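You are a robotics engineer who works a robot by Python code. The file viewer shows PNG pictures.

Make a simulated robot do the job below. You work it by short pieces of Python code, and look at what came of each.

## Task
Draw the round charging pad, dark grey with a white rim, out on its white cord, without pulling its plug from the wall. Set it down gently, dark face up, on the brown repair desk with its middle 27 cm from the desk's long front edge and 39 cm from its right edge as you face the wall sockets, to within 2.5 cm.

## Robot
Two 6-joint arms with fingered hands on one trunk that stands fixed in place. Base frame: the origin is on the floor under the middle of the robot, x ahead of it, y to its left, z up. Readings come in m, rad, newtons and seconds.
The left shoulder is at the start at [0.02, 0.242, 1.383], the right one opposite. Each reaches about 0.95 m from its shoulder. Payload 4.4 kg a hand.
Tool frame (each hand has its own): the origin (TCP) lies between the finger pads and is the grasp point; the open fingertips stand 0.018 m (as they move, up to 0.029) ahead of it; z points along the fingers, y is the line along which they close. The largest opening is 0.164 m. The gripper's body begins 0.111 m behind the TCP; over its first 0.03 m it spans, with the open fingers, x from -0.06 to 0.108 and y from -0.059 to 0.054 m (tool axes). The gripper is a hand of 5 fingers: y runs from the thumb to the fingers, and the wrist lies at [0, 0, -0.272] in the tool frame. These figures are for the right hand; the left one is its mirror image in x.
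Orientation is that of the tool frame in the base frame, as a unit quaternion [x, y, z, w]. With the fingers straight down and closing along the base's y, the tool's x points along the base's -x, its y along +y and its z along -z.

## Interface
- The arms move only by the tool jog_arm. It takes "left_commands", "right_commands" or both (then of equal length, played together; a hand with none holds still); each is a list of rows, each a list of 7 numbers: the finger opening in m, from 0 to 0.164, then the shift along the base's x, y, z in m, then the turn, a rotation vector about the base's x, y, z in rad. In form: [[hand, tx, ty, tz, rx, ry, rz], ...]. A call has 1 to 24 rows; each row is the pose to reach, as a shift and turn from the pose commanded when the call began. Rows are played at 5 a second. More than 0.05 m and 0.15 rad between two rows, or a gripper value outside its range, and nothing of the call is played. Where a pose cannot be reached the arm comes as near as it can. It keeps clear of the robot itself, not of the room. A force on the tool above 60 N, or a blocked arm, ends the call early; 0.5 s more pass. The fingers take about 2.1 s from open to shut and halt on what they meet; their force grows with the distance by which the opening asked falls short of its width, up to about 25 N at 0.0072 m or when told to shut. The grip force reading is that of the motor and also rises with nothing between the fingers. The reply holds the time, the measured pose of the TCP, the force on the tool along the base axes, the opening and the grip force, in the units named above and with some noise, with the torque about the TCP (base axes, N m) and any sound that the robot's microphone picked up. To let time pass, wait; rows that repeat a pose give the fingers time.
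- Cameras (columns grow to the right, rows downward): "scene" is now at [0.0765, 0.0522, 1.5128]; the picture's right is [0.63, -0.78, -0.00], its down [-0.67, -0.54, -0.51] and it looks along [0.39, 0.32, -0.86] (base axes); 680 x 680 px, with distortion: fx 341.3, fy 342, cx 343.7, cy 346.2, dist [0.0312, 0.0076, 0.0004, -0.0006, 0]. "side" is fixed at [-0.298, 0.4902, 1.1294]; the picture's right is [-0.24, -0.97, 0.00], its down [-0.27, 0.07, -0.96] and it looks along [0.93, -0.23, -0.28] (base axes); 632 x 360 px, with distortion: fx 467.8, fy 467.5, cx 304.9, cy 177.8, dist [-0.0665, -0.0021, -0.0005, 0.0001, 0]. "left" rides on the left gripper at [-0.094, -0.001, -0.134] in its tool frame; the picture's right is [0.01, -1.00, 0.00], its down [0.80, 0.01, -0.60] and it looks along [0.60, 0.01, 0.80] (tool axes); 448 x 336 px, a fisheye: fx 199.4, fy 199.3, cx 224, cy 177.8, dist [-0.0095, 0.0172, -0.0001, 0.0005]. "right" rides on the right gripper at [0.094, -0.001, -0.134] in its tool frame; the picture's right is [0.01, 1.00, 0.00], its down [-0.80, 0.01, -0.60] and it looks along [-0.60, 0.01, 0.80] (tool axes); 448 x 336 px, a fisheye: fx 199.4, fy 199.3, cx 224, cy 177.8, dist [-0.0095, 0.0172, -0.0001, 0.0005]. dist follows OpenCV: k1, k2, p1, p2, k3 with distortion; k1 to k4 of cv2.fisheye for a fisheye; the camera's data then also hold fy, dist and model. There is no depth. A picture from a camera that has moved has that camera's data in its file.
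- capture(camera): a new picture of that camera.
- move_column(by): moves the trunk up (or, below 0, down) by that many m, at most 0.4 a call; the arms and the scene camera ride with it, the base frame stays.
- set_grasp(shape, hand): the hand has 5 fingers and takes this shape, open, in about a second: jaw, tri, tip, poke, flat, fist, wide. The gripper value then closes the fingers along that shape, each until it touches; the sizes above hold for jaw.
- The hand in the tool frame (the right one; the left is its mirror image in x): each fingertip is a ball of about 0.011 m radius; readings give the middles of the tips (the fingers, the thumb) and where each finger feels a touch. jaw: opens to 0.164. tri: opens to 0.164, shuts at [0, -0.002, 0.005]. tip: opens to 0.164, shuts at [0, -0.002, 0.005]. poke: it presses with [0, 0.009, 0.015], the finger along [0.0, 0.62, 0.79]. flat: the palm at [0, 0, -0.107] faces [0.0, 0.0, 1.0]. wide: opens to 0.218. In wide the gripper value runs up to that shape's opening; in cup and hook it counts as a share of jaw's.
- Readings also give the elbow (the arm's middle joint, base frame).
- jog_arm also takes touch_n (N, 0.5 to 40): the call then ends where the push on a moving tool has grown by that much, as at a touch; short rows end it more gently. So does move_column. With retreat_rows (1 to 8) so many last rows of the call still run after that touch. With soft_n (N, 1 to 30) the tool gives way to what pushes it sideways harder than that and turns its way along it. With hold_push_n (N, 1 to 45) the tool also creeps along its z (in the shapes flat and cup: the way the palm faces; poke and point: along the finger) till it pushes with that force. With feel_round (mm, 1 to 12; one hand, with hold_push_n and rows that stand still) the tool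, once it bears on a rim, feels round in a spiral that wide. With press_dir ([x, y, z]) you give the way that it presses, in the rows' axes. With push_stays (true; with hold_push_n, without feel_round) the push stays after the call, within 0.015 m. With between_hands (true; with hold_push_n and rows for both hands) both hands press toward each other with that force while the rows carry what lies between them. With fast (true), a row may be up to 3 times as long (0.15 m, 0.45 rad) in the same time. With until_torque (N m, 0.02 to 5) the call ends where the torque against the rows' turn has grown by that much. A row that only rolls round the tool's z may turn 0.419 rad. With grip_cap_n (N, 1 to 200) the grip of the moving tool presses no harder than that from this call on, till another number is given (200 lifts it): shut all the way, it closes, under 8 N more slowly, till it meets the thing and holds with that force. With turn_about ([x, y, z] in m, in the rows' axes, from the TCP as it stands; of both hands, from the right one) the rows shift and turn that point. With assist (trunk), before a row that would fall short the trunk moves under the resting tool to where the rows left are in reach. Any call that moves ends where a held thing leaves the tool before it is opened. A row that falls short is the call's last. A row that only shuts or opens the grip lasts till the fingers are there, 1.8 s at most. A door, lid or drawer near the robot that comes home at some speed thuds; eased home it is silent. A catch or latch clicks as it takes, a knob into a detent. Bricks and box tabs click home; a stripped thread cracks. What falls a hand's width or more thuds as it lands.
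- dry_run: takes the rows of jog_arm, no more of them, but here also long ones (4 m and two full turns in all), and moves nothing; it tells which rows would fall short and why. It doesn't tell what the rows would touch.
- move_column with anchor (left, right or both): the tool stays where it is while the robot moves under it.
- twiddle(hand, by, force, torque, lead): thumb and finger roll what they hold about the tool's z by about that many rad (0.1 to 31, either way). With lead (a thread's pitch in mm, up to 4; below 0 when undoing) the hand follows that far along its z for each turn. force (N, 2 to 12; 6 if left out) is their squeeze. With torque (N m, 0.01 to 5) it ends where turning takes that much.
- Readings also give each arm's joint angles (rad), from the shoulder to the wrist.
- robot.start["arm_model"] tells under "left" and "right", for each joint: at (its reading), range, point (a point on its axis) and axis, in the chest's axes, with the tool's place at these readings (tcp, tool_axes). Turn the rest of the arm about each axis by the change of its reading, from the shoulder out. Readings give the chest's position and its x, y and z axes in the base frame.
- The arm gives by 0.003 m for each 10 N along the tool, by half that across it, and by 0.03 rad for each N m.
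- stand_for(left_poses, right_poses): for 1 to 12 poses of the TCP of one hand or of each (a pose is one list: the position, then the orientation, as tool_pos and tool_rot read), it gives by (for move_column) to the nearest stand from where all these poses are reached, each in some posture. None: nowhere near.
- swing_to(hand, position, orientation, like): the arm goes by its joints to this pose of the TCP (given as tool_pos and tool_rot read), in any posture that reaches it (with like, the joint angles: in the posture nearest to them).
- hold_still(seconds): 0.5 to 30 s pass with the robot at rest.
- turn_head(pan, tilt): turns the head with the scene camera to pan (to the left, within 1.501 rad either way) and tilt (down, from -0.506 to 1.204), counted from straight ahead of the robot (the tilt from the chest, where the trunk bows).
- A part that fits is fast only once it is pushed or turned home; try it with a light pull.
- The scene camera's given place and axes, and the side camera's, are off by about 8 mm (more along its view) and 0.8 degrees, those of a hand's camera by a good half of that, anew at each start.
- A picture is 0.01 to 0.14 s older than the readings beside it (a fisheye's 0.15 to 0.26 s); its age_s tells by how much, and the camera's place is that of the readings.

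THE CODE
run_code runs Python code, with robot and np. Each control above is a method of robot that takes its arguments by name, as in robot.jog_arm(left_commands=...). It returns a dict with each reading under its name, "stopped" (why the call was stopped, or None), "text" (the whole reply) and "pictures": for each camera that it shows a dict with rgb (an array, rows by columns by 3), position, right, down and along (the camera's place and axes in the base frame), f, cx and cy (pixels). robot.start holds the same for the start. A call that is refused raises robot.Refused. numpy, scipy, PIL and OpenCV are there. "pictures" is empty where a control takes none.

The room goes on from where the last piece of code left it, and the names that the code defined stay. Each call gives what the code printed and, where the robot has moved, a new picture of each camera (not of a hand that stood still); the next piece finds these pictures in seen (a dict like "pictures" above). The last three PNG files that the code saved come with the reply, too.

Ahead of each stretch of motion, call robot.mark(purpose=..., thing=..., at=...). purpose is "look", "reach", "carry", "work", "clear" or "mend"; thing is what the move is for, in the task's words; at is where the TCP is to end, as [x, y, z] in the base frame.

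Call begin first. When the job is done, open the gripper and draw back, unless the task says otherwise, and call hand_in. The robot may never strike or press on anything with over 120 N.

Request:
begin()

```text
The code runs in /workdir/runs/start0.
time_s: 0.0
left_tool_pos: [0.3459, 0.4458, 1.0101]
left_tool_rot: [0.0, 1.0, -0.001, -0.001]
left_ft_force: [0.2, -0.1, -0.5]
left_wrist_torque: [0.01, -0.04, 0.0]
left_width: 0.1639
left_gripper_force: 0.1
left_shape: jaw
left_fingertips: [[-0.0426, 0.0923, 0.0056], [-0.0142, 0.093, 0.0063], [0.0144, 0.093, 0.0063], [0.0427, 0.0925, 0.0061], [0.0003, -0.0976, 0.0027]]
left_joint angles: [-0.049, 1.175, 0.0, 2.115, -1.943, 1.728, -1.08]
left_elbow: [0.0387, 0.5697, 1.2459]
right_tool_pos: [0.657, 0.0363, 0.9771]
right_tool_rot: [0.0, 1.0, -0.002, -0.001]
right_ft_force: [0.1, -0.5, 0.8]
right_wrist_torque: [-0.05, 0.01, 0.0]
right_width: 0.164
right_gripper_force: 0.0
right_shape: jaw
right_fingertips: [[0.0422, 0.0924, 0.0069], [0.0134, 0.093, 0.0069], [-0.0144, 0.0927, 0.0074], [-0.0434, 0.0927, 0.0074], [-0.0009, -0.0962, 0.0038]]
right_joint angles: [1.318, -0.161, 0.0, 0.3, 0.159, -1.508, -1.129]
right_elbow: [0.354, -0.1025, 1.3035]
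trunk travel left (down, up): [-0.635, 0.107]
chest position: [0.0099, 0.0054, 1.3817]
chest axes: [[1.0, 0.0004, -0.0083], [-0.0004, 1.0, -0.004], [0.0083, 0.004, 1.0]]
head pan, tilt: [0.682, 1.031]
at 0 s; pictures: scene, right, left, side
```

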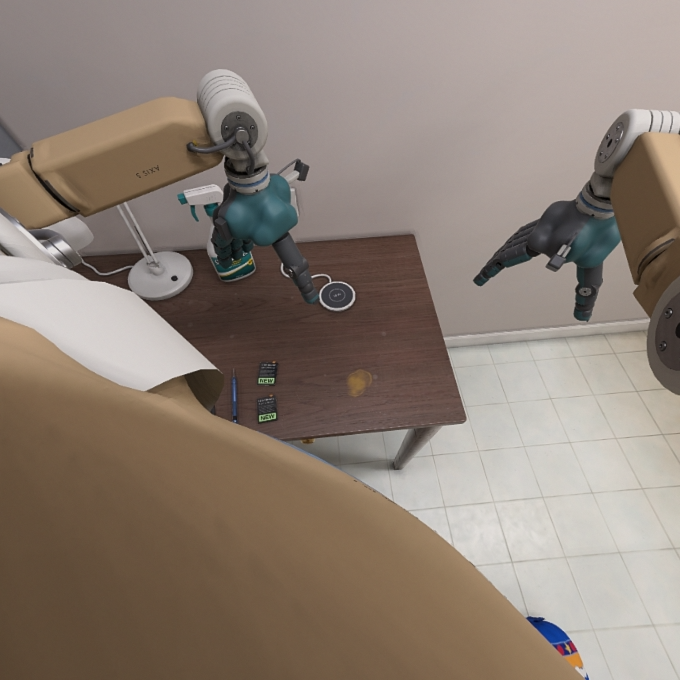

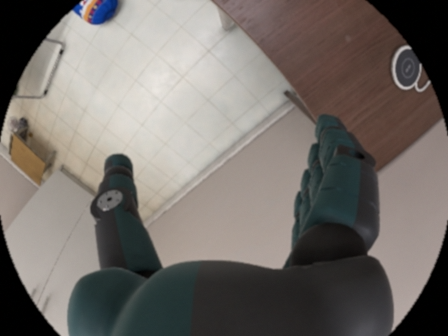

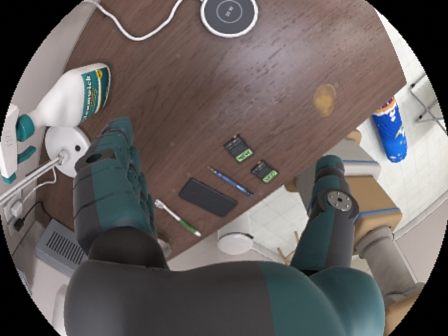

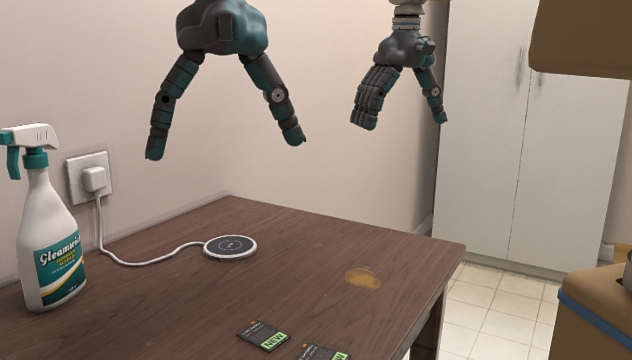

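```python
import cv2, numpy as np
from PIL import Image
S=robot.start
print(S.keys())
for k,p in S['pictures'].items():
    print(k,{a:(b if a!='rgb' else b.shape) for a,b in p.items()})
def save(p,name,box=None,s=2):
    im=Image.fromarray(p['rgb'])
    if box: im=im.crop(box)
    im=im.resize((int(im.width*s),int(im.height*s)),Image.BICUBIC); im.save(name)
save(S['pictures']['scene'],'scene.png',(60,150,500,480),3)
save(S['pictures']['side'],'side.png',None,2.4)
save(S['pictures']['left'],'left.png',None,3)
print(S['arm_model'])
```

```text
dict_keys(['stopped', 'text', 'time_s', 'left_tool_pos', 'left_tool_rot', 'left_ft_force', 'left_wrist_torque', 'left_width', 'left_gripper_force', 'left_shape', 'left_fingertips', 'left_joint angles', 'left_elbow', 'right_tool_pos', 'right_tool_rot', 'right_ft_force', 'right_wrist_torque', 'right_width', 'right_gripper_force', 'right_shape', 'right_fingertips', 'right_joint angles', 'right_elbow', 'trunk travel left (down, up)', 'chest position', 'chest axes', 'head pan, tilt', 'pictures', 'arm_model'])
scene {'position': array([0.0765, 0.0522, 1.5128]), 'right': array([ 6.312e-01, -7.756e-01, -6.000e-04]), 'down': array([-0.6686, -0.5438, -0.5072]), 'along': array([ 0.393 ,  0.3205, -0.8618]), 'f': 341.3, 'cx': 343.7, 'cy': 346.2, 'fy': 342.0, 'dist': array([ 0.0312,  0.0076,  0.0004, -0.0006,  0.    ]), 'model': 'radial', 'age_s': 0.037, 'rgb': (680, 680, 3)}
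right {'position': array([0.5628, 0.0353, 1.1111]), 'right': array([-0.0131,  0.9999, -0.0016]), 'down': array([0.8024, 0.0114, 0.5966]), 'along': array([ 0.5966,  0.0066, -0.8025]), 'f': 199.4, 'cx': 224.0, 'cy': 177.8, 'fy': 199.3, 'dist': array([-0.0095,  0.0172, -0.0001,  0.0005]), 'model': 'fisheye', 'age_s': 0.209, 'rgb': (336, 448, 3)}
left {'position': array([0.4408, 0.4451, 1.1423]), 'right': array([-0.0129, -0.9999,  0.0018]), 'down': array([-0.7983,  0.0114,  0.6021]), 'along': array([-0.6021,  0.0064, -0.7984]), 'f': 199.4, 'cx': 224.0, 'cy': 177.8, 'fy': 199.3, 'dist': array([-0.0095,  0.0172, -0.0001,  0.0005]), 'model': 'fisheye', 'age_s': 0.214, 'rgb': (336, 448, 3)}
side {'position': array([-0.298 ,  0.4902,  1.1294]), 'right': array([-0.2382, -0.9712,  0.    ]), 'down': array([-0.2718,  0.0667, -0.96  ]), 'along': array([ 0.9324, -0.2287, -0.2799]), 'f': 467.8, 'cx': 304.9, 'cy': 177.8, 'fy': 467.5, 'dist': array([-0.0665, -0.0021, -0.0005,  0.0001,  0.    ]), 'model': 'radial', 'age_s': 0.03, 'rgb': (360, 632, 3)}
{'left': {'at': [-0.04835, 1.17408, 0.0, 2.11604, -1.94203, 1.72788, -1.07984], 'range': [[-1.15192, 2.96706], [-0.40143, 2.56563], [0.0, 0.0], [0.03491, 2.51327], [-2.86234, 2.86234], [-2.00713, 2.00713], [-3.00197, 3.00197]], 'point': [[0.0118, 0.1648, 0.0018], [0.0108, 0.2368, 0.0021], [0.0077, 0.3348, -0.0384], [0.0314, 0.5639, -0.1343], [0.1374, 0.5397, -0.1279], [0.3303, 0.4361, -0.0915], [0.331, 0.4364, -0.1465]], 'axis': [[0.0018, -0.9541, -0.2994], [0.9991, 0.0145, -0.0402], [0.0, 0.0, 0.0], [-0.0316, -0.383, -0.9232], [-0.8691, 0.4667, -0.1638], [0.4714, 0.8818, 0.011], [-0.0119, -0.0061, 0.9999]], 'slides': [False, False, False, False, False, False, False], 'tcp': [0.3336, 0.4378, -0.3635], 'tool_axes': [[-0.9999, 0.0002, -0.0119],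 [0.0001, 1.0, 0.0061], [0.0119, 0.0061, -0.9999]]}, 'right': {'at': [1.31737, -0.1604, 0.0, 0.29967, 0.15848, -1.50727, -1.12905], 'range': [[-1.15192, 2.96706], [-0.40143, 2.56563], [0.0, 0.0], [0.03491, 2.51327], [-2.86234, 2.86234], [-2.00713, 2.00713], [-3.00197, 3.00197]], 'point': [[0.0118, -0.176, 0.0004], [0.0323, -0.2433, 0.0155], [0.1245, -0.2052, -0.0205], [0.3473, -0.1075, -0.0759], [0.4423, -0.0679, -0.1115], [0.6427, 0.0268, -0.1227], [0.6433, 0.0271, -0.1777]], 'axis': [[-0.0017, -0.9565, 0.2917], [-0.2452, -0.2824, -0.9274], [0.0, 0.0, 0.0], [0.4292, -0.8894, 0.1573], [0.9029, 0.4269, -0.0504], [0.4274, -0.9041, -0.0003], [0.0117, 0.0059, -0.9999]], 'slides': [False, False, False, False, False, False, False], 'tcp': [0.6459, 0.0284, -0.3947], 'tool_axes': [[-0.9999, 0.0003, -0.0117], [0.0002, 1.0, 0.0059], [0.0117, 0.0059, -0.9999]]}}
at 0 s; pictures: scene.png, side.png, left.png
```

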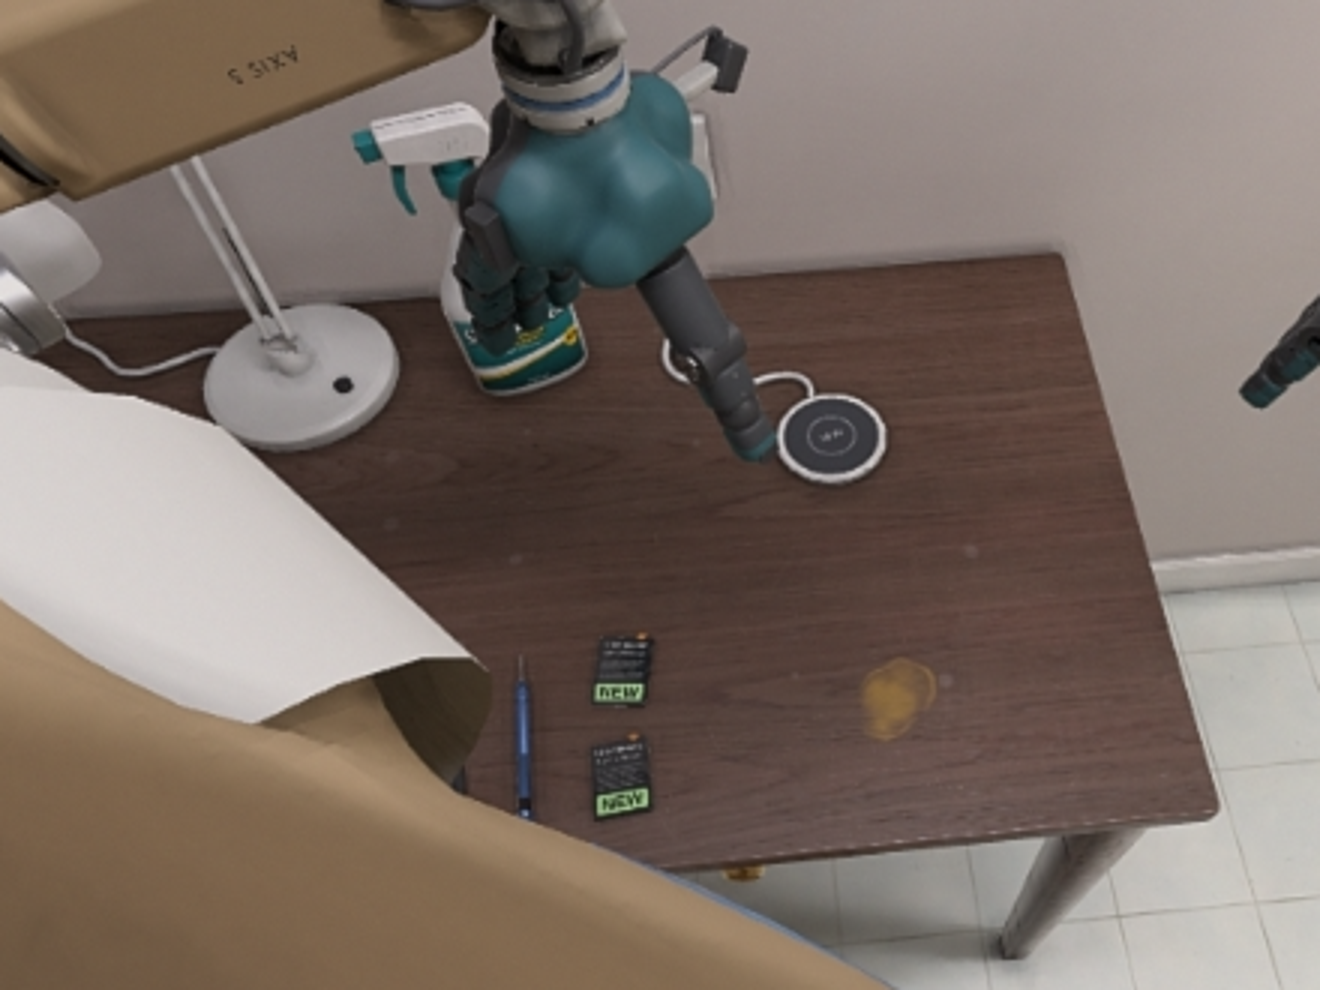

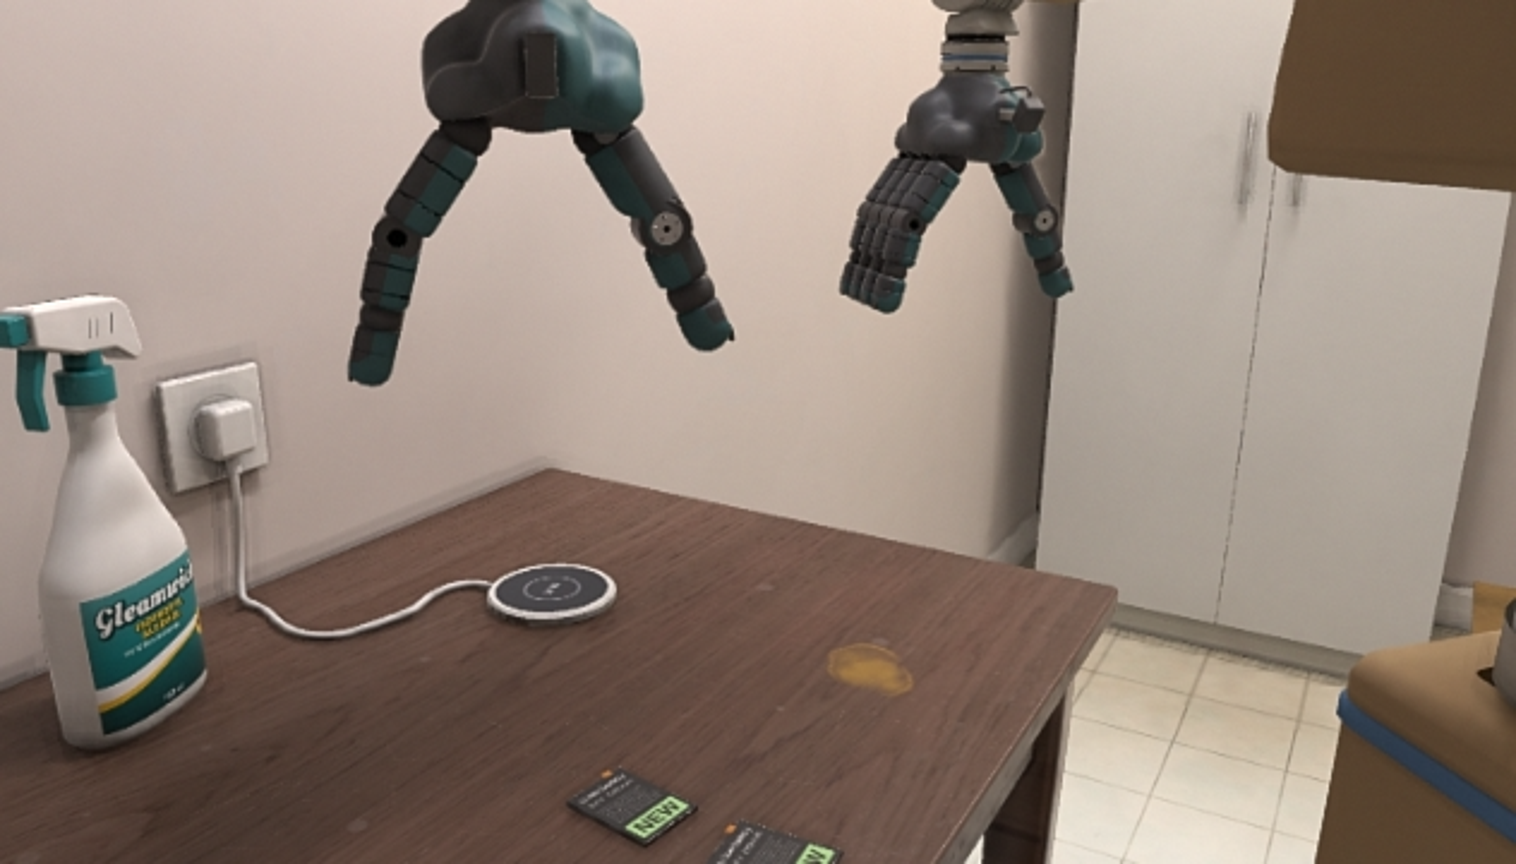

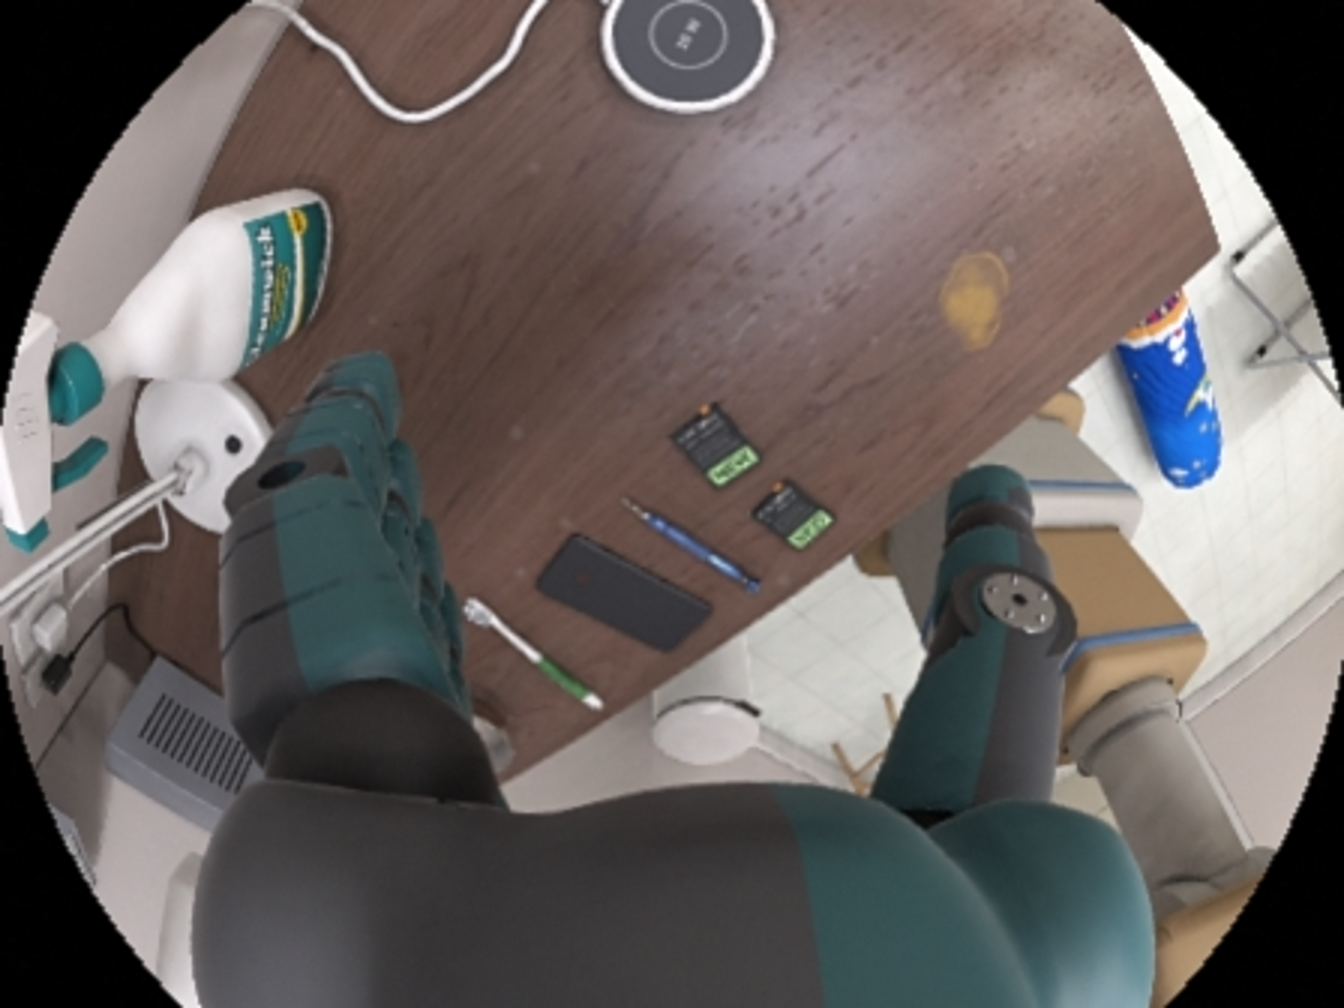

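```python
from scipy.optimize import least_squares
from scipy.spatial.transform import Rotation as Rot
def Kof(p): return np.array([[p['f'],0,p['cx']],[0,p.get('fy',p['f']),p['cy']],[0,0,1.]])
def Rof(p):
    M=np.array([p['right'],p['down'],p['along']]); u,s,vt=np.linalg.svd(M); return u@vt
def ray(p,uv):
    uv=np.array(uv,float).reshape(-1,1,2)
    if p['model']=='fisheye': n=cv2.fisheye.undistortPoints(uv,Kof(p),np.array(p['dist'],float))
    else: n=cv2.undistortPoints(uv,Kof(p),np.array(p['dist'],float))
    n=n.reshape(-1,2); d=np.c_[n,np.ones(len(n))]@Rof(p)
    return d/np.linalg.norm(d,axis=1)[:,None]
def proj(p,X):
    X=np.array(X,float).reshape(-1,3); c=(X-p['position'])@Rof(p).T
    if p['model']=='fisheye':
        r=np.hypot(c[:,0],c[:,1]); th=np.arctan2(r,c[:,2]); k=p['dist']
        td=th*(1+k[0]*th**2+k[1]*th**4+k[2]*th**6+k[3]*th**8)
        return np.c_[p['f']*td*c[:,0]/r+p['cx'],p['fy']*td*c[:,1]/r+p['cy']]
    uv,_=cv2.projectPoints(c,np.zeros(3),np.zeros(3),Kof(p),np.array(p['dist'],float)); return uv.reshape(-1,2)
def onz(p,uv,z):
    d=ray(p,uv); t=(z-p['position'][2])/d[:,2]; return p['position']+d*t[:,None]
def tri(obs):
    A=np.zeros((3,3));b=np.zeros(3)
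    for p,uv in obs:
        d=ray(p,uv)[0]; M=np.eye(3)-np.outer(d,d); A+=M;b+=M@p['position']
    X=np.linalg.solve(A,b)
    return X,[np.round(proj(p,X)[0]-uv,1) for p,uv in obs]
def avg(cam,n=6):
    ps=[]
    for i in range(n):
        r=robot.capture(camera=cam); ps.append(r['pictures'][cam])
    p=dict(ps[-1]); p['rgb']=np.mean([q['rgb'].astype(float) for q in ps],0).round().astype(np.uint8)
    for k in ['position','right','down','along']: p[k]=np.mean([q[k] for q in ps],0)
    return p
P0={c:avg(c) for c in ['scene','side','left','right']}
sc,sd,lf,rt=[P0[c] for c in ['scene','side','left','right']]
f=lambda x,y:((x+.5)/3-.5+60,(y+.5)/3-.5+150)
g=lambda x,y:((x+.5)/2.4-.5,(y+.5)/2.4-.5)
h=lambda x,y:((x+.5)/3-.5,(y+.5)/3-.5)
print('pad',tri([(sc,f(832,435)),(sd,g(552,588)),(lf,h(688,35)),(rt,(407,67))]))
print('FR',tri([(sc,f(1220,818)),(sd,g(1119,588)),(lf,h(1221,248))]))
print('BR',tri([(sc,f(1061,252)),(sd,g(549,467))]))
print('bat1 tab',tri([(sc,f(642,636)),(sd,g(606,774)),(lf,h(704,409))]))
print('bat2 tab',tri([(sc,f(633,737)),(sd,g(731,829)),(lf,h(779,487))]))
print('stain',tri([(sc,f(897,697)),(sd,g(870,669)),(lf,h(974,298))]))
save(rt,'right.png',None,3)
save(sd,'side.png',(40,130,300,290),5)
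save(sc,'scene.png',(250,200,480,450),5)
```

```text
pad (array([0.51999889, 0.43643257, 0.76515913]), [array([0.3, 5.7]), array([-0.6, -1.2]), array([-0.9, -4. ]), array([3.4, 1.4])])
FR (array([ 0.43848303, -0.01045726,  0.75172769]), [array([-0.3,  2.6]), array([-2.2, -1.1]), array([ 0.5, -0.5])])
BR (array([0.87651172, 0.41500717, 0.75287104]), [array([1.1, 2.9]), array([-2.8, -2.2])])
bat1 tab (array([0.26690103, 0.42924462, 0.76401793]), [array([0.2, 3.9]), array([-1.7, -5. ]), array([-1.9, -1.2])])
bat2 tab (array([0.20083712, 0.37173517, 0.76326868]), [array([0.5, 3.9]), array([-2.3, -5.2]), array([-1.9, -0.7])])
stain (array([0.3573698 , 0.23660602, 0.75793341]), [array([-0.5,  3.7]), array([-3. , -3.4]), array([-0.1, -1.4])])
at 0 s; pictures: right.png, side.png, scene.png
```

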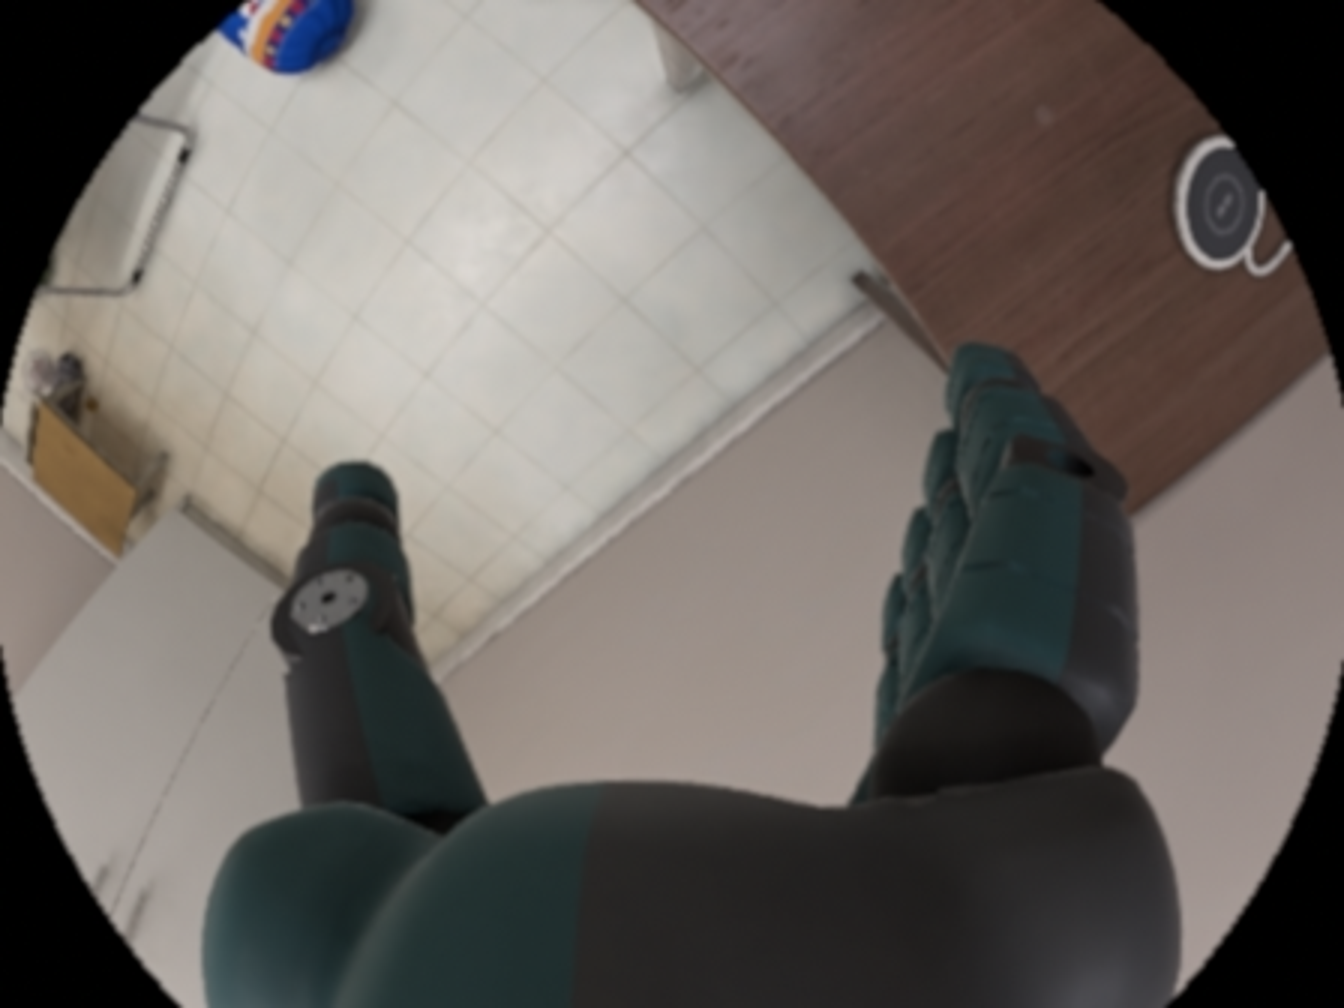

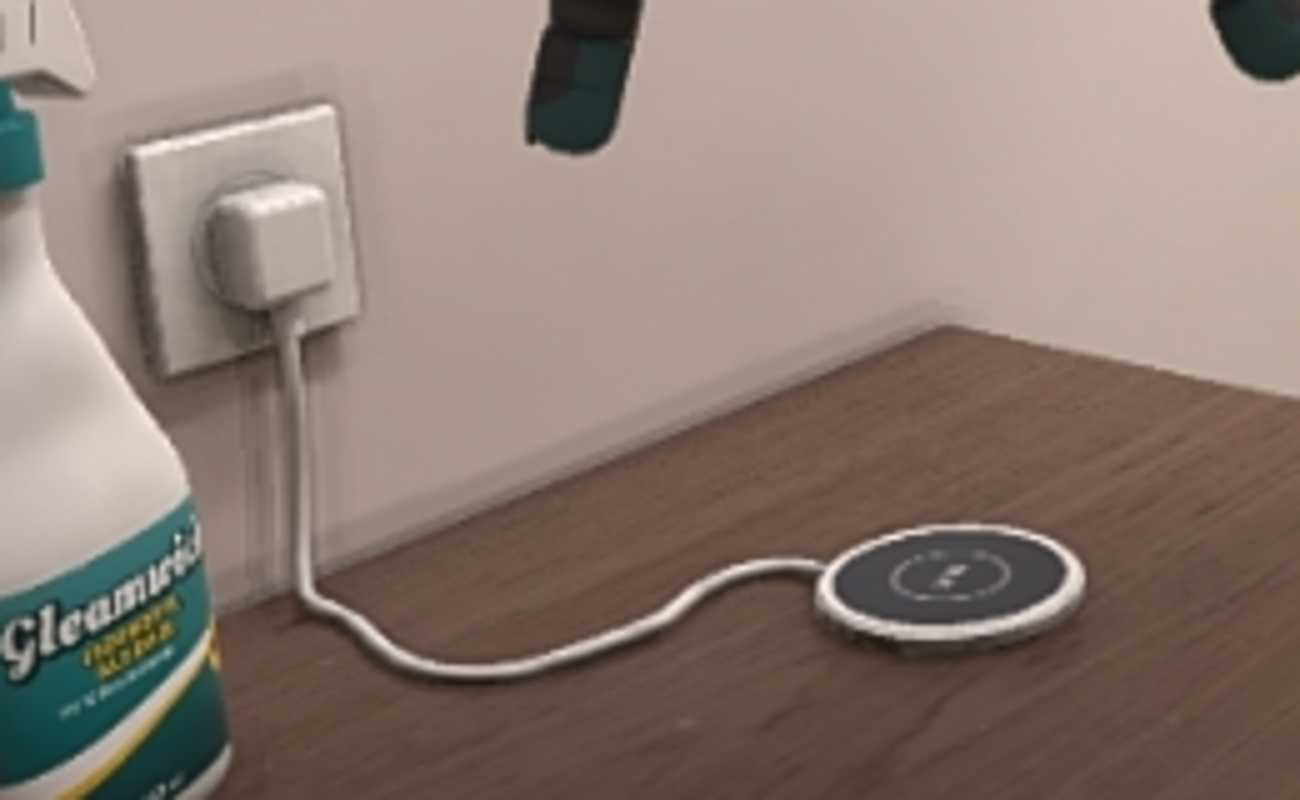

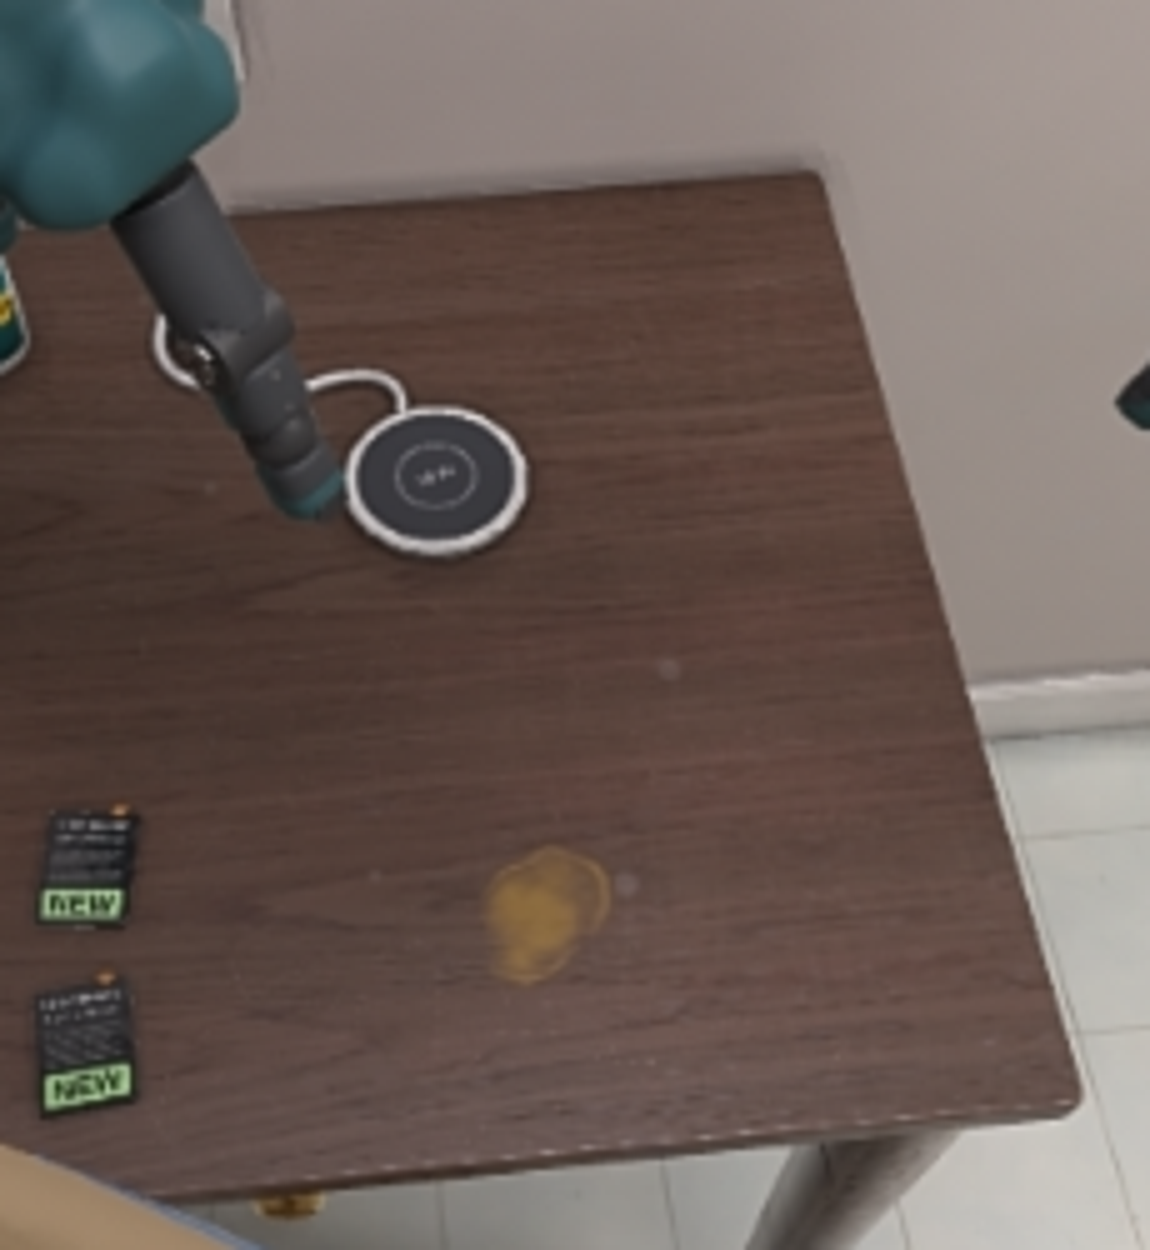

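```python
FR=np.array([0.4385,-0.0105]); ang=np.arctan2(0.415+0.0105,0.8765-0.4385); print(np.degrees(ang))
def frame(a): return np.array([np.cos(a),np.sin(a)]),np.array([-np.sin(a),np.cos(a)])  # back, left
def rect(p,z,FR,ang,res=0.001,L=(-0.08,0.85),B=(-0.08,0.70)):
    b,l=frame(ang)
    ls=np.arange(L[1],L[0],-res); bs=np.arange(B[1],B[0],-res)
    LL,BB=np.meshgrid(ls,bs)
    X=np.c_[(FR[0]+LL*l[0]+BB*b[0]).ravel(),(FR[1]+LL*l[1]+BB*b[1]).ravel(),np.full(LL.size,z)]
    c=(X-p['position'])@Rof(p).T
    if p['model']=='fisheye': uv=proj(p,X)
    else:
        x=c[:,0]/c[:,2];y=c[:,1]/c[:,2];r2=x*x+y*y;k=p['dist']
        rad=1+k[0]*r2+k[1]*r2**2+k[4]*r2**3
        uv=np.c_[p['f']*(x*rad+2*k[2]*x*y+k[3]*(r2+2*x*x))+p['cx'],p['fy']*(y*rad+k[2]*(r2+2*y*y)+2*k[3]*x*y)+p['cy']]
        uv[(r2>2.2)|(c[:,2]<0)]=-10
    uv=uv.astype(np.float32)
    return cv2.remap(p['rgb'],uv[:,0].reshape(LL.shape),uv[:,1].reshape(LL.shape),cv2.INTER_CUBIC)
ims=[rect(p,0.755,FR,ang) for p in (sc,sd,lf,rt)]
Image.fromarray(np.vstack([np.hstack(ims[:2]),np.hstack(ims[2:])])).save('rect.png')
```

```text
44.17064594911313
at 0 s; pictures: rect.png
```

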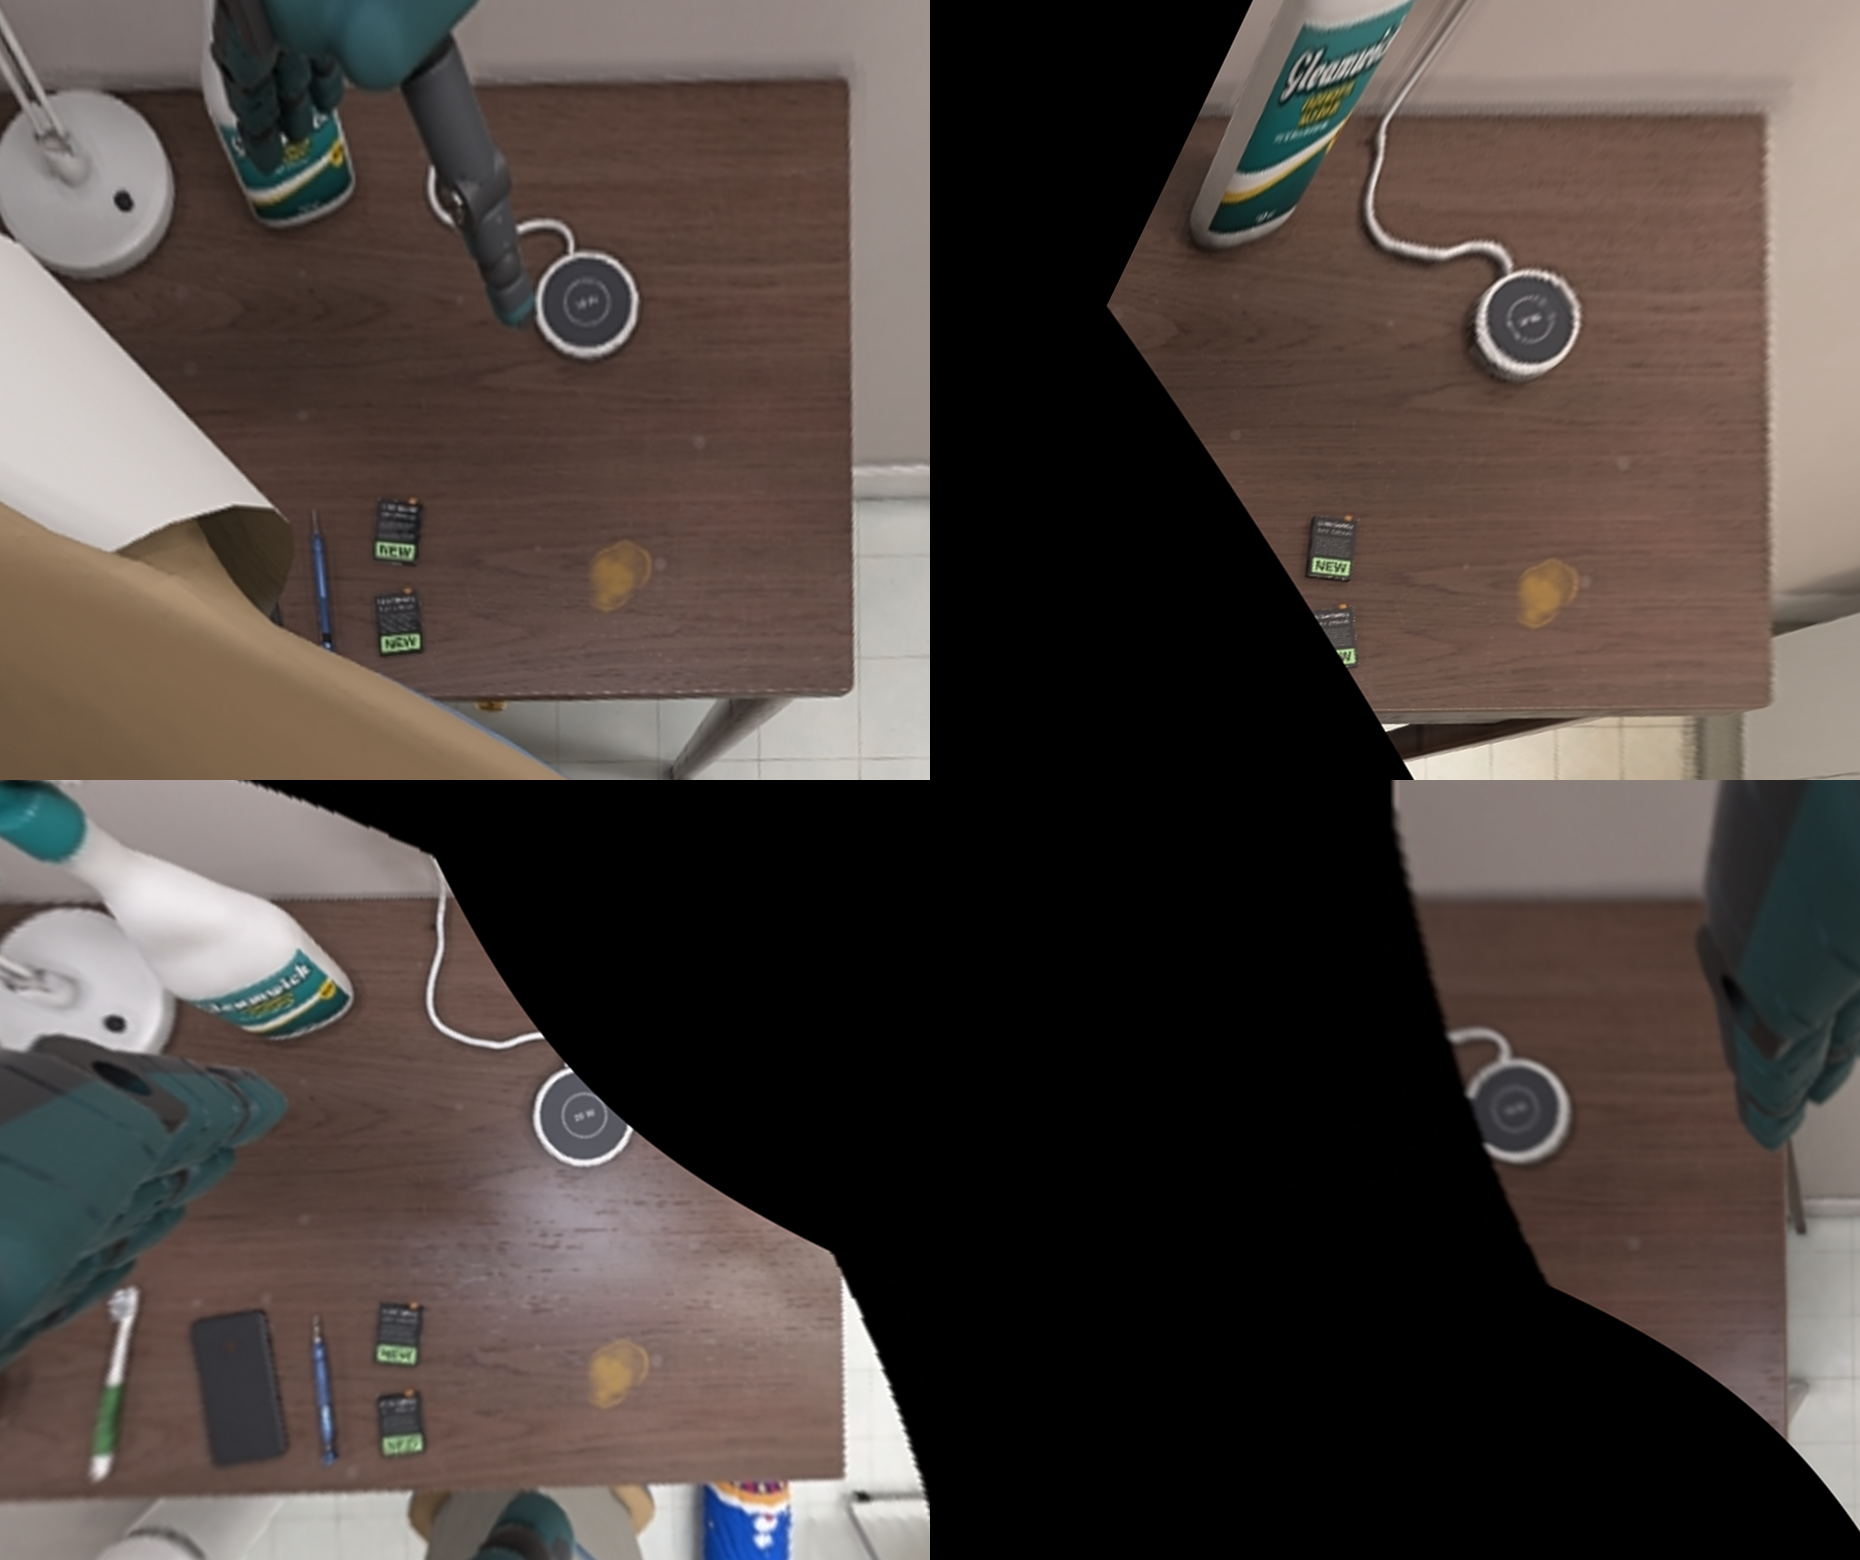

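```python
def r2w(px,z=0.755,FR=FR,ang=ang):
    b,l=frame(ang); L=0.85-px[0]*0.001; B=0.70-px[1]*0.001
    return np.r_[FR+L*l+B*b,z]
cams={'sc':sc,'sd':sd,'lf':lf,'rt':rt}
imd=dict(zip(cams,ims))
def blob(im,px,r=9):
    x,y=px; w=im[y-r:y+r+1,x-r:x+r+1].astype(float); w=cv2.GaussianBlur(w[:,:,2],(0,0),1.5); w=np.clip(w-np.percentile(w,60),0,None)**2
    yy,xx=np.mgrid[-r:r+1,-r:r+1]; return (x+(w*xx).sum()/w.sum(),y+(w*yy).sum()/w.sum())
def darkdisc(im,px):
    pts=[];gr=im.astype(np.float32).mean(2)
    for a in np.linspace(0,2*np.pi,72,endpoint=False):
        rs=np.arange(32,54,0.25); xs=px[0]+rs*np.cos(a); ys=px[1]+rs*np.sin(a)
        v=cv2.remap(gr,xs[None].astype(np.float32),ys[None].astype(np.float32),cv2.INTER_LINEAR)[0]
        if v.max()-v[:8].mean()<70 or v[:8].mean()<20: continue
        i=np.argmax(v>(v.max()+v[:8].mean())/2); pts.append((xs[i],ys[i]))
    pts=np.array(pts); r=least_squares(lambda q:np.hypot(*(pts-q[:2]).T)-q[2],[*px,44],loss='soft_l1',f_scale=0.5); return r.x
obs={}
for c,px in dict(sc=(587,302),sd=(601,319),lf=(584,335),rt=(585,328)).items():
    q=darkdisc(imd[c],px); print(c,q); obs.setdefault('pad',{})[c]=q[:2]
for n,d in dict(A=dict(sc=(699,442),sd=(693,463),rt=(704,464)),B=dict(sc=(660,565),sd=(655,581),lf=(657,582)),C=dict(sc=(303,415),sd=(305,434),lf=(305,439)),D=dict(sc=(459,304),lf=(459,327))).items():
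    obs[n]={c:blob(imd[c],px,7) for c,px in d.items()}
def cblob(im,px,r,fn):
    x,y=px; w=fn(im[y-r:y+r+1,x-r:x+r+1].astype(float)); w=np.clip(w-(w.max()+np.median(w))/2,0,None)
    yy,xx=np.mgrid[-r:r+1,-r:r+1]; return (x+(w*xx).sum()/w.sum(),y+(w*yy).sum()/w.sum())
org=lambda w:w[...,0]-w[...,2]
obs['t1']={c:cblob(imd[c],px,7,org) for c,px in dict(sc=(413,501),sd=(418,518),lf=(414,525)).items()}
obs['t2']={c:cblob(imd[c],px,7,org) for c,px in dict(sc=(408,591),sd=(413,606),lf=(409,613)).items()}
obs['st']={c:cblob(imd[c],px,45,lambda w:cv2.GaussianBlur(w[...,0]+w[...,1]-2*w[...,2],(0,0),2)) for c,px in dict(sc=(618,577),sd=(616,594),lf=(616,594)).items()}
obs['btn']={'sc':(123,201),'lf':(115,243)}
print(obs)
def edge(im,p0,p1,n=12,w=9):
    out=[];p0=np.array(p0,float);p1=np.array(p1,float);d=(p1-p0)/np.linalg.norm(p1-p0);nn=np.array([-d[1],d[0]])
    gr=im.astype(np.float32).mean(2)
    for t in np.linspace(0,1,n):
        c=p0+t*(p1-p0); s=np.arange(-w,w+.01,.25); a=np.arange(-6,7)
        G=c[None,None]+s[None,:,None]*nn+a[:,None,None]*d
        v=cv2.remap(gr,G[...,0].astype(np.float32),G[...,1].astype(np.float32),cv2.INTER_LINEAR).mean(0)
        dv=np.abs(np.gradient(cv2.GaussianBlur(v[None],(0,0),3)[0])); out.append(c+s[np.argmax(dv)]*nn)
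    return np.array(out)
E=[('sc','right',edge(imd['sc'],(850,100),(854,675))),('sc','back',edge(imd['sc'],(500,85),(830,80))),
   ('sc','front',np.array([(440,693),(600,691.5),(700,690.5),(820,689)])),
   ('sd','right',edge(imd['sd'],(837,140),(843,590))),('sd','back',edge(imd['sd'],(500,115),(810,114))),
   ('sd','front',np.array([(470,710),(600,709),(780,708)])),
   ('lf','right',edge(imd['lf'],(842,510),(845,680))),('lf','front',np.vstack([edge(imd['lf'],(20,719),(400,709),8),edge(imd['lf'],(665,702),(690,701),2),edge(imd['lf'],(805,699),(830,698),2)])),
   ('lf','back',edge(imd['lf'],(240,121),(420,118),6)),
   ('rt','right',edge(imd['rt'],(856,460),(856,590),6)),('rt','back',edge(imd['rt'],(510,119),(760,119),6))]
for e in E: print(e[0],e[1],np.round(e[2][[0,len(e[2])//2,-1]],1).tolist())
pix={n:{c:proj(cams[c],r2w(px))[0] for c,px in d.items()} for n,d in obs.items()}
Epix=[(c,k,proj(cams[c],[r2w(q) for q in pts])) for c,k,pts in E]
def adj(p,q):
    p=dict(p); R=Rot.from_rotvec(q[3:]).as_matrix(); p['position']=p['position']+q[:3]
    for k in['right','down','along']: p[k]=R@p[k]
    return p
names=list(pix); cn=list(cams)
def unpack(x):
    C={c:adj(cams[c],x[6*i:6*i+6]) for i,c in enumerate(cn)}; o=24
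    fr=x[o:o+2];a=x[o+2];z=x[o+3];dep=x[o+4];o+=5
    return C,fr,a,z,dep,{n:x[o+3*i:o+3*i+3] for i,n in enumerate(names)}
hp={'A':(0,.0003),'B':(0,.0003),'C':(0,.0003),'D':(0,.0003),'st':(0,.0003),'t1':(.004,.0015),'t2':(.004,.0015),'pad':(.012,.01),'btn':(.02,.03)}
def res(x):
    C,fr,a,z,dep,X=unpack(x); r=[]; b,l=frame(a)
    for i,c in enumerate(cn):
        s=1 if c in('sc','sd') else .6
        r+=list(x[6*i:6*i+3]/(.006*s))+list(x[6*i+3:6*i+6]/(np.radians(.6)*s))
    for n in names:
        for c,uv in pix[n].items(): r+=list((proj(C[c],X[n])[0]-uv)/0.5)
        r.append((X[n][2]-z-hp[n][0])/hp[n][1])
    for c,k,uv in Epix:
        W=onz(C[c],uv,z)[:,:2]-fr
        e={'right':W@l,'front':W@b,'back':W@b-dep}[k]
        r+=list(e/(0.002*np.sqrt(len(e)/2)))
    return np.array(r)
x0=np.r_[np.zeros(24),FR,ang,0.755,0.6,np.concatenate([r2w(list(obs[n].values())[0]) for n in names])]
sol=least_squares(res,x0,loss='soft_l1',x_scale=0.01)
C,fr,a,zt,dep,X=unpack(sol.x); sig=np.sqrt(np.diag(np.linalg.inv(sol.jac.T@sol.jac)))
print('cost',sol.cost,fr,np.degrees(a),zt,dep,sig[24:29]); print(np.round(sol.x[:24].reshape(4,6),4))
b,l=frame(a)
for n in names: print(n,np.round(X[n],4),np.round([(X[n][:2]-fr)@l,(X[n][:2]-fr)@b],4),{c:np.round(proj(C[c],X[n])[0]-uv,1).tolist() for c,uv in pix[n].items()})
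T=fr+0.27*b+0.39*l; print('target',T)
ims2=[rect(C[c],zt,fr,a) for c in cn]
for im in ims2:
    cv2.rectangle(im,(850,700),(0,int(700-dep*1000)),(0,255,0),1); cv2.circle(im,(460,430),50,(255,0,0),1)
Image.fromarray(np.vstack([np.hstack(ims2[:2]),np.hstack(ims2[2:])])).save('rect.png')
```

```text
sc [586.33943684 302.12638769  45.20327768]
sd [599.57946935 319.38428113  44.45629875]
lf [583.91784879 334.84262891  44.62888959]
rt [585.67536324 328.95522477  43.08045767]
{'pad': {'sc': array([586.33943684, 302.12638769]), 'sd': array([599.57946935, 319.38428113]), 'lf': array([583.91784879, 334.84262891]), 'rt': array([585.67536324, 328.95522477])}, 'A': {'sc': (np.float64(699.0702996740624), np.float64(440.3960685426022)), 'sd': (np.float64(692.6628259494469), np.float64(462.49695459290535)), 'rt': (np.float64(703.5627947369768), np.float64(462.6910426195729))}, 'B': {'sc': (np.float64(660.1039404635989), np.float64(564.0885743701207)), 'sd': (np.float64(655.68099176573), np.float64(581.7789509323877)), 'lf': (np.float64(656.4218183924291), np.float64(579.9652730323464))}, 'C': {'sc': (np.float64(302.12463955165555), np.float64(415.15419471292444)), 'sd': (np.float64(305.2935907529664), np.float64(434.92669665087556)), 'lf': (np.float64(304.02642469271143), np.float64(439.1925343258083))}, 'D': {'sc': (np.float64(459.94604390120566), np.float64(299.0465725180319)), 'lf': (np.float64(459.0865191068003), np.float64(325.76706216308037))}, 't1': {'sc': (np.float64(412.3103448275862), np.float64(499.8038793103448)), 'sd': (np.float64(418.12418300653593), np.float64(517.1405228758169)), 'lf': (np.float64(413.40942028985506), np.float64(524.6702898550725))}, 't2': {'sc': (np.float64(407.11802575107293), np.float64(589.4849785407725)), 'sd': (np.float64(412.66713091922), np.float64(605.6545961002786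)), 'lf': (np.float64(408.7576923076923), np.float64(611.75))}, 'st': {'sc': (np.float64(613.1735871377266), np.float64(576.2847042612885)), 'sd': (np.float64(610.703068313937), np.float64(594.0324083388566)), 'lf': (np.float64(610.9041077257684), np.float64(595.8070428589681))}, 'btn': {'sc': (123, 201), 'lf': (115, 243)}}
sc right [[849.3, 100.0], [851.2, 413.6], [853.5, 675.0]]
sc back [[500.0, 83.0], [680.0, 80.5], [830.0, 79.0]]
sc front [[440.0, 693.0], [700.0, 690.5], [820.0, 689.0]]
sd right [[835.8, 140.0], [837.8, 385.5], [839.3, 590.0]]
sd back [[500.0, 114.8], [669.1, 113.0], [810.0, 113.5]]
sd front [[470, 710], [600, 709], [780, 708]]
lf right [[848.7, 509.9], [843.1, 602.7], [844.5, 680.0]]
lf front [[20.1, 721.2], [345.8, 712.7], [830.1, 699.5]]
lf back [[239.9, 113.3], [348.0, 118.2], [420.0, 117.3]]
rt right [[855.2, 460.0], [856.2, 538.0], [856.8, 590.0]]
rt back [[510.0, 114.5], [660.0, 115.8], [760.0, 116.2]]
cost 11.06715833562766 [ 0.43706168 -0.01787086] 44.92287249308212 0.7536293384386199 0.5969971514348067 [0.0038535  0.00365304 0.00518469 0.00420308 0.00464248]
[[-0.0008 -0.0064 -0.0031 -0.0096  0.011   0.0009]
 [-0.0012 -0.0012 -0.0035 -0.0053 -0.0045 -0.0007]
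 [ 0.0032  0.0006  0.0016 -0.0082 -0.0032 -0.0043]
 [-0.0019  0.0015  0.0006  0.0025 -0.0013  0.0029]]
pad [0.5184 0.432  0.7638] [0.2611 0.3753] {'sc': [-0.0, -0.1], 'sd': [-0.0, 0.1], 'lf': [0.1, -0.1], 'rt': [0.1, -0.1]}
A [0.5046 0.263  0.7537] [0.1512 0.2462] {'sc': [-0.2, 0.1], 'sd': [-0.1, 0.1], 'rt': [-0.3, 0.1]}
B [0.3922 0.2061 0.7536] [0.1902 0.1264] {'sc': [0.0, -0.3], 'sd': [-0.0, 0.1], 'lf': [0.2, 0.2]}
C [0.2494 0.5614 0.7536] [0.5426 0.2762] {'sc': [0.0, -0.0], 'sd': [-0.0, 0.0], 'lf': [0.0, -0.0]}
D [0.4394 0.5286 0.7536] [0.3852 0.3876] {'sc': [-0.0, 0.0], 'lf': [0.0, -0.0]}
t1 [0.2648 0.4235 0.7573] [0.4342 0.1897] {'sc': [0.1, 0.0], 'sd': [0.1, -0.1], 'lf': [-0.2, 0.1]}
t2 [0.1983 0.3663 0.757 ] [0.4406 0.1023] {'sc': [0.1, -0.0], 'sd': [0.0, -0.1], 'lf': [-0.1, 0.2]}
st [0.3503 0.2302 0.7537] [0.2369 0.1137] {'sc': [0.1, 0.1], 'sd': [0.2, 0.4], 'lf': [-0.4, -0.5]}
btn [0.271  0.8105 0.7755] [0.7038 0.4674] {'sc': [-0.1, -0.1], 'lf': [0.1, -0.0]}
target [0.35283717 0.44893341]
at 0 s; pictures: rect.png
```

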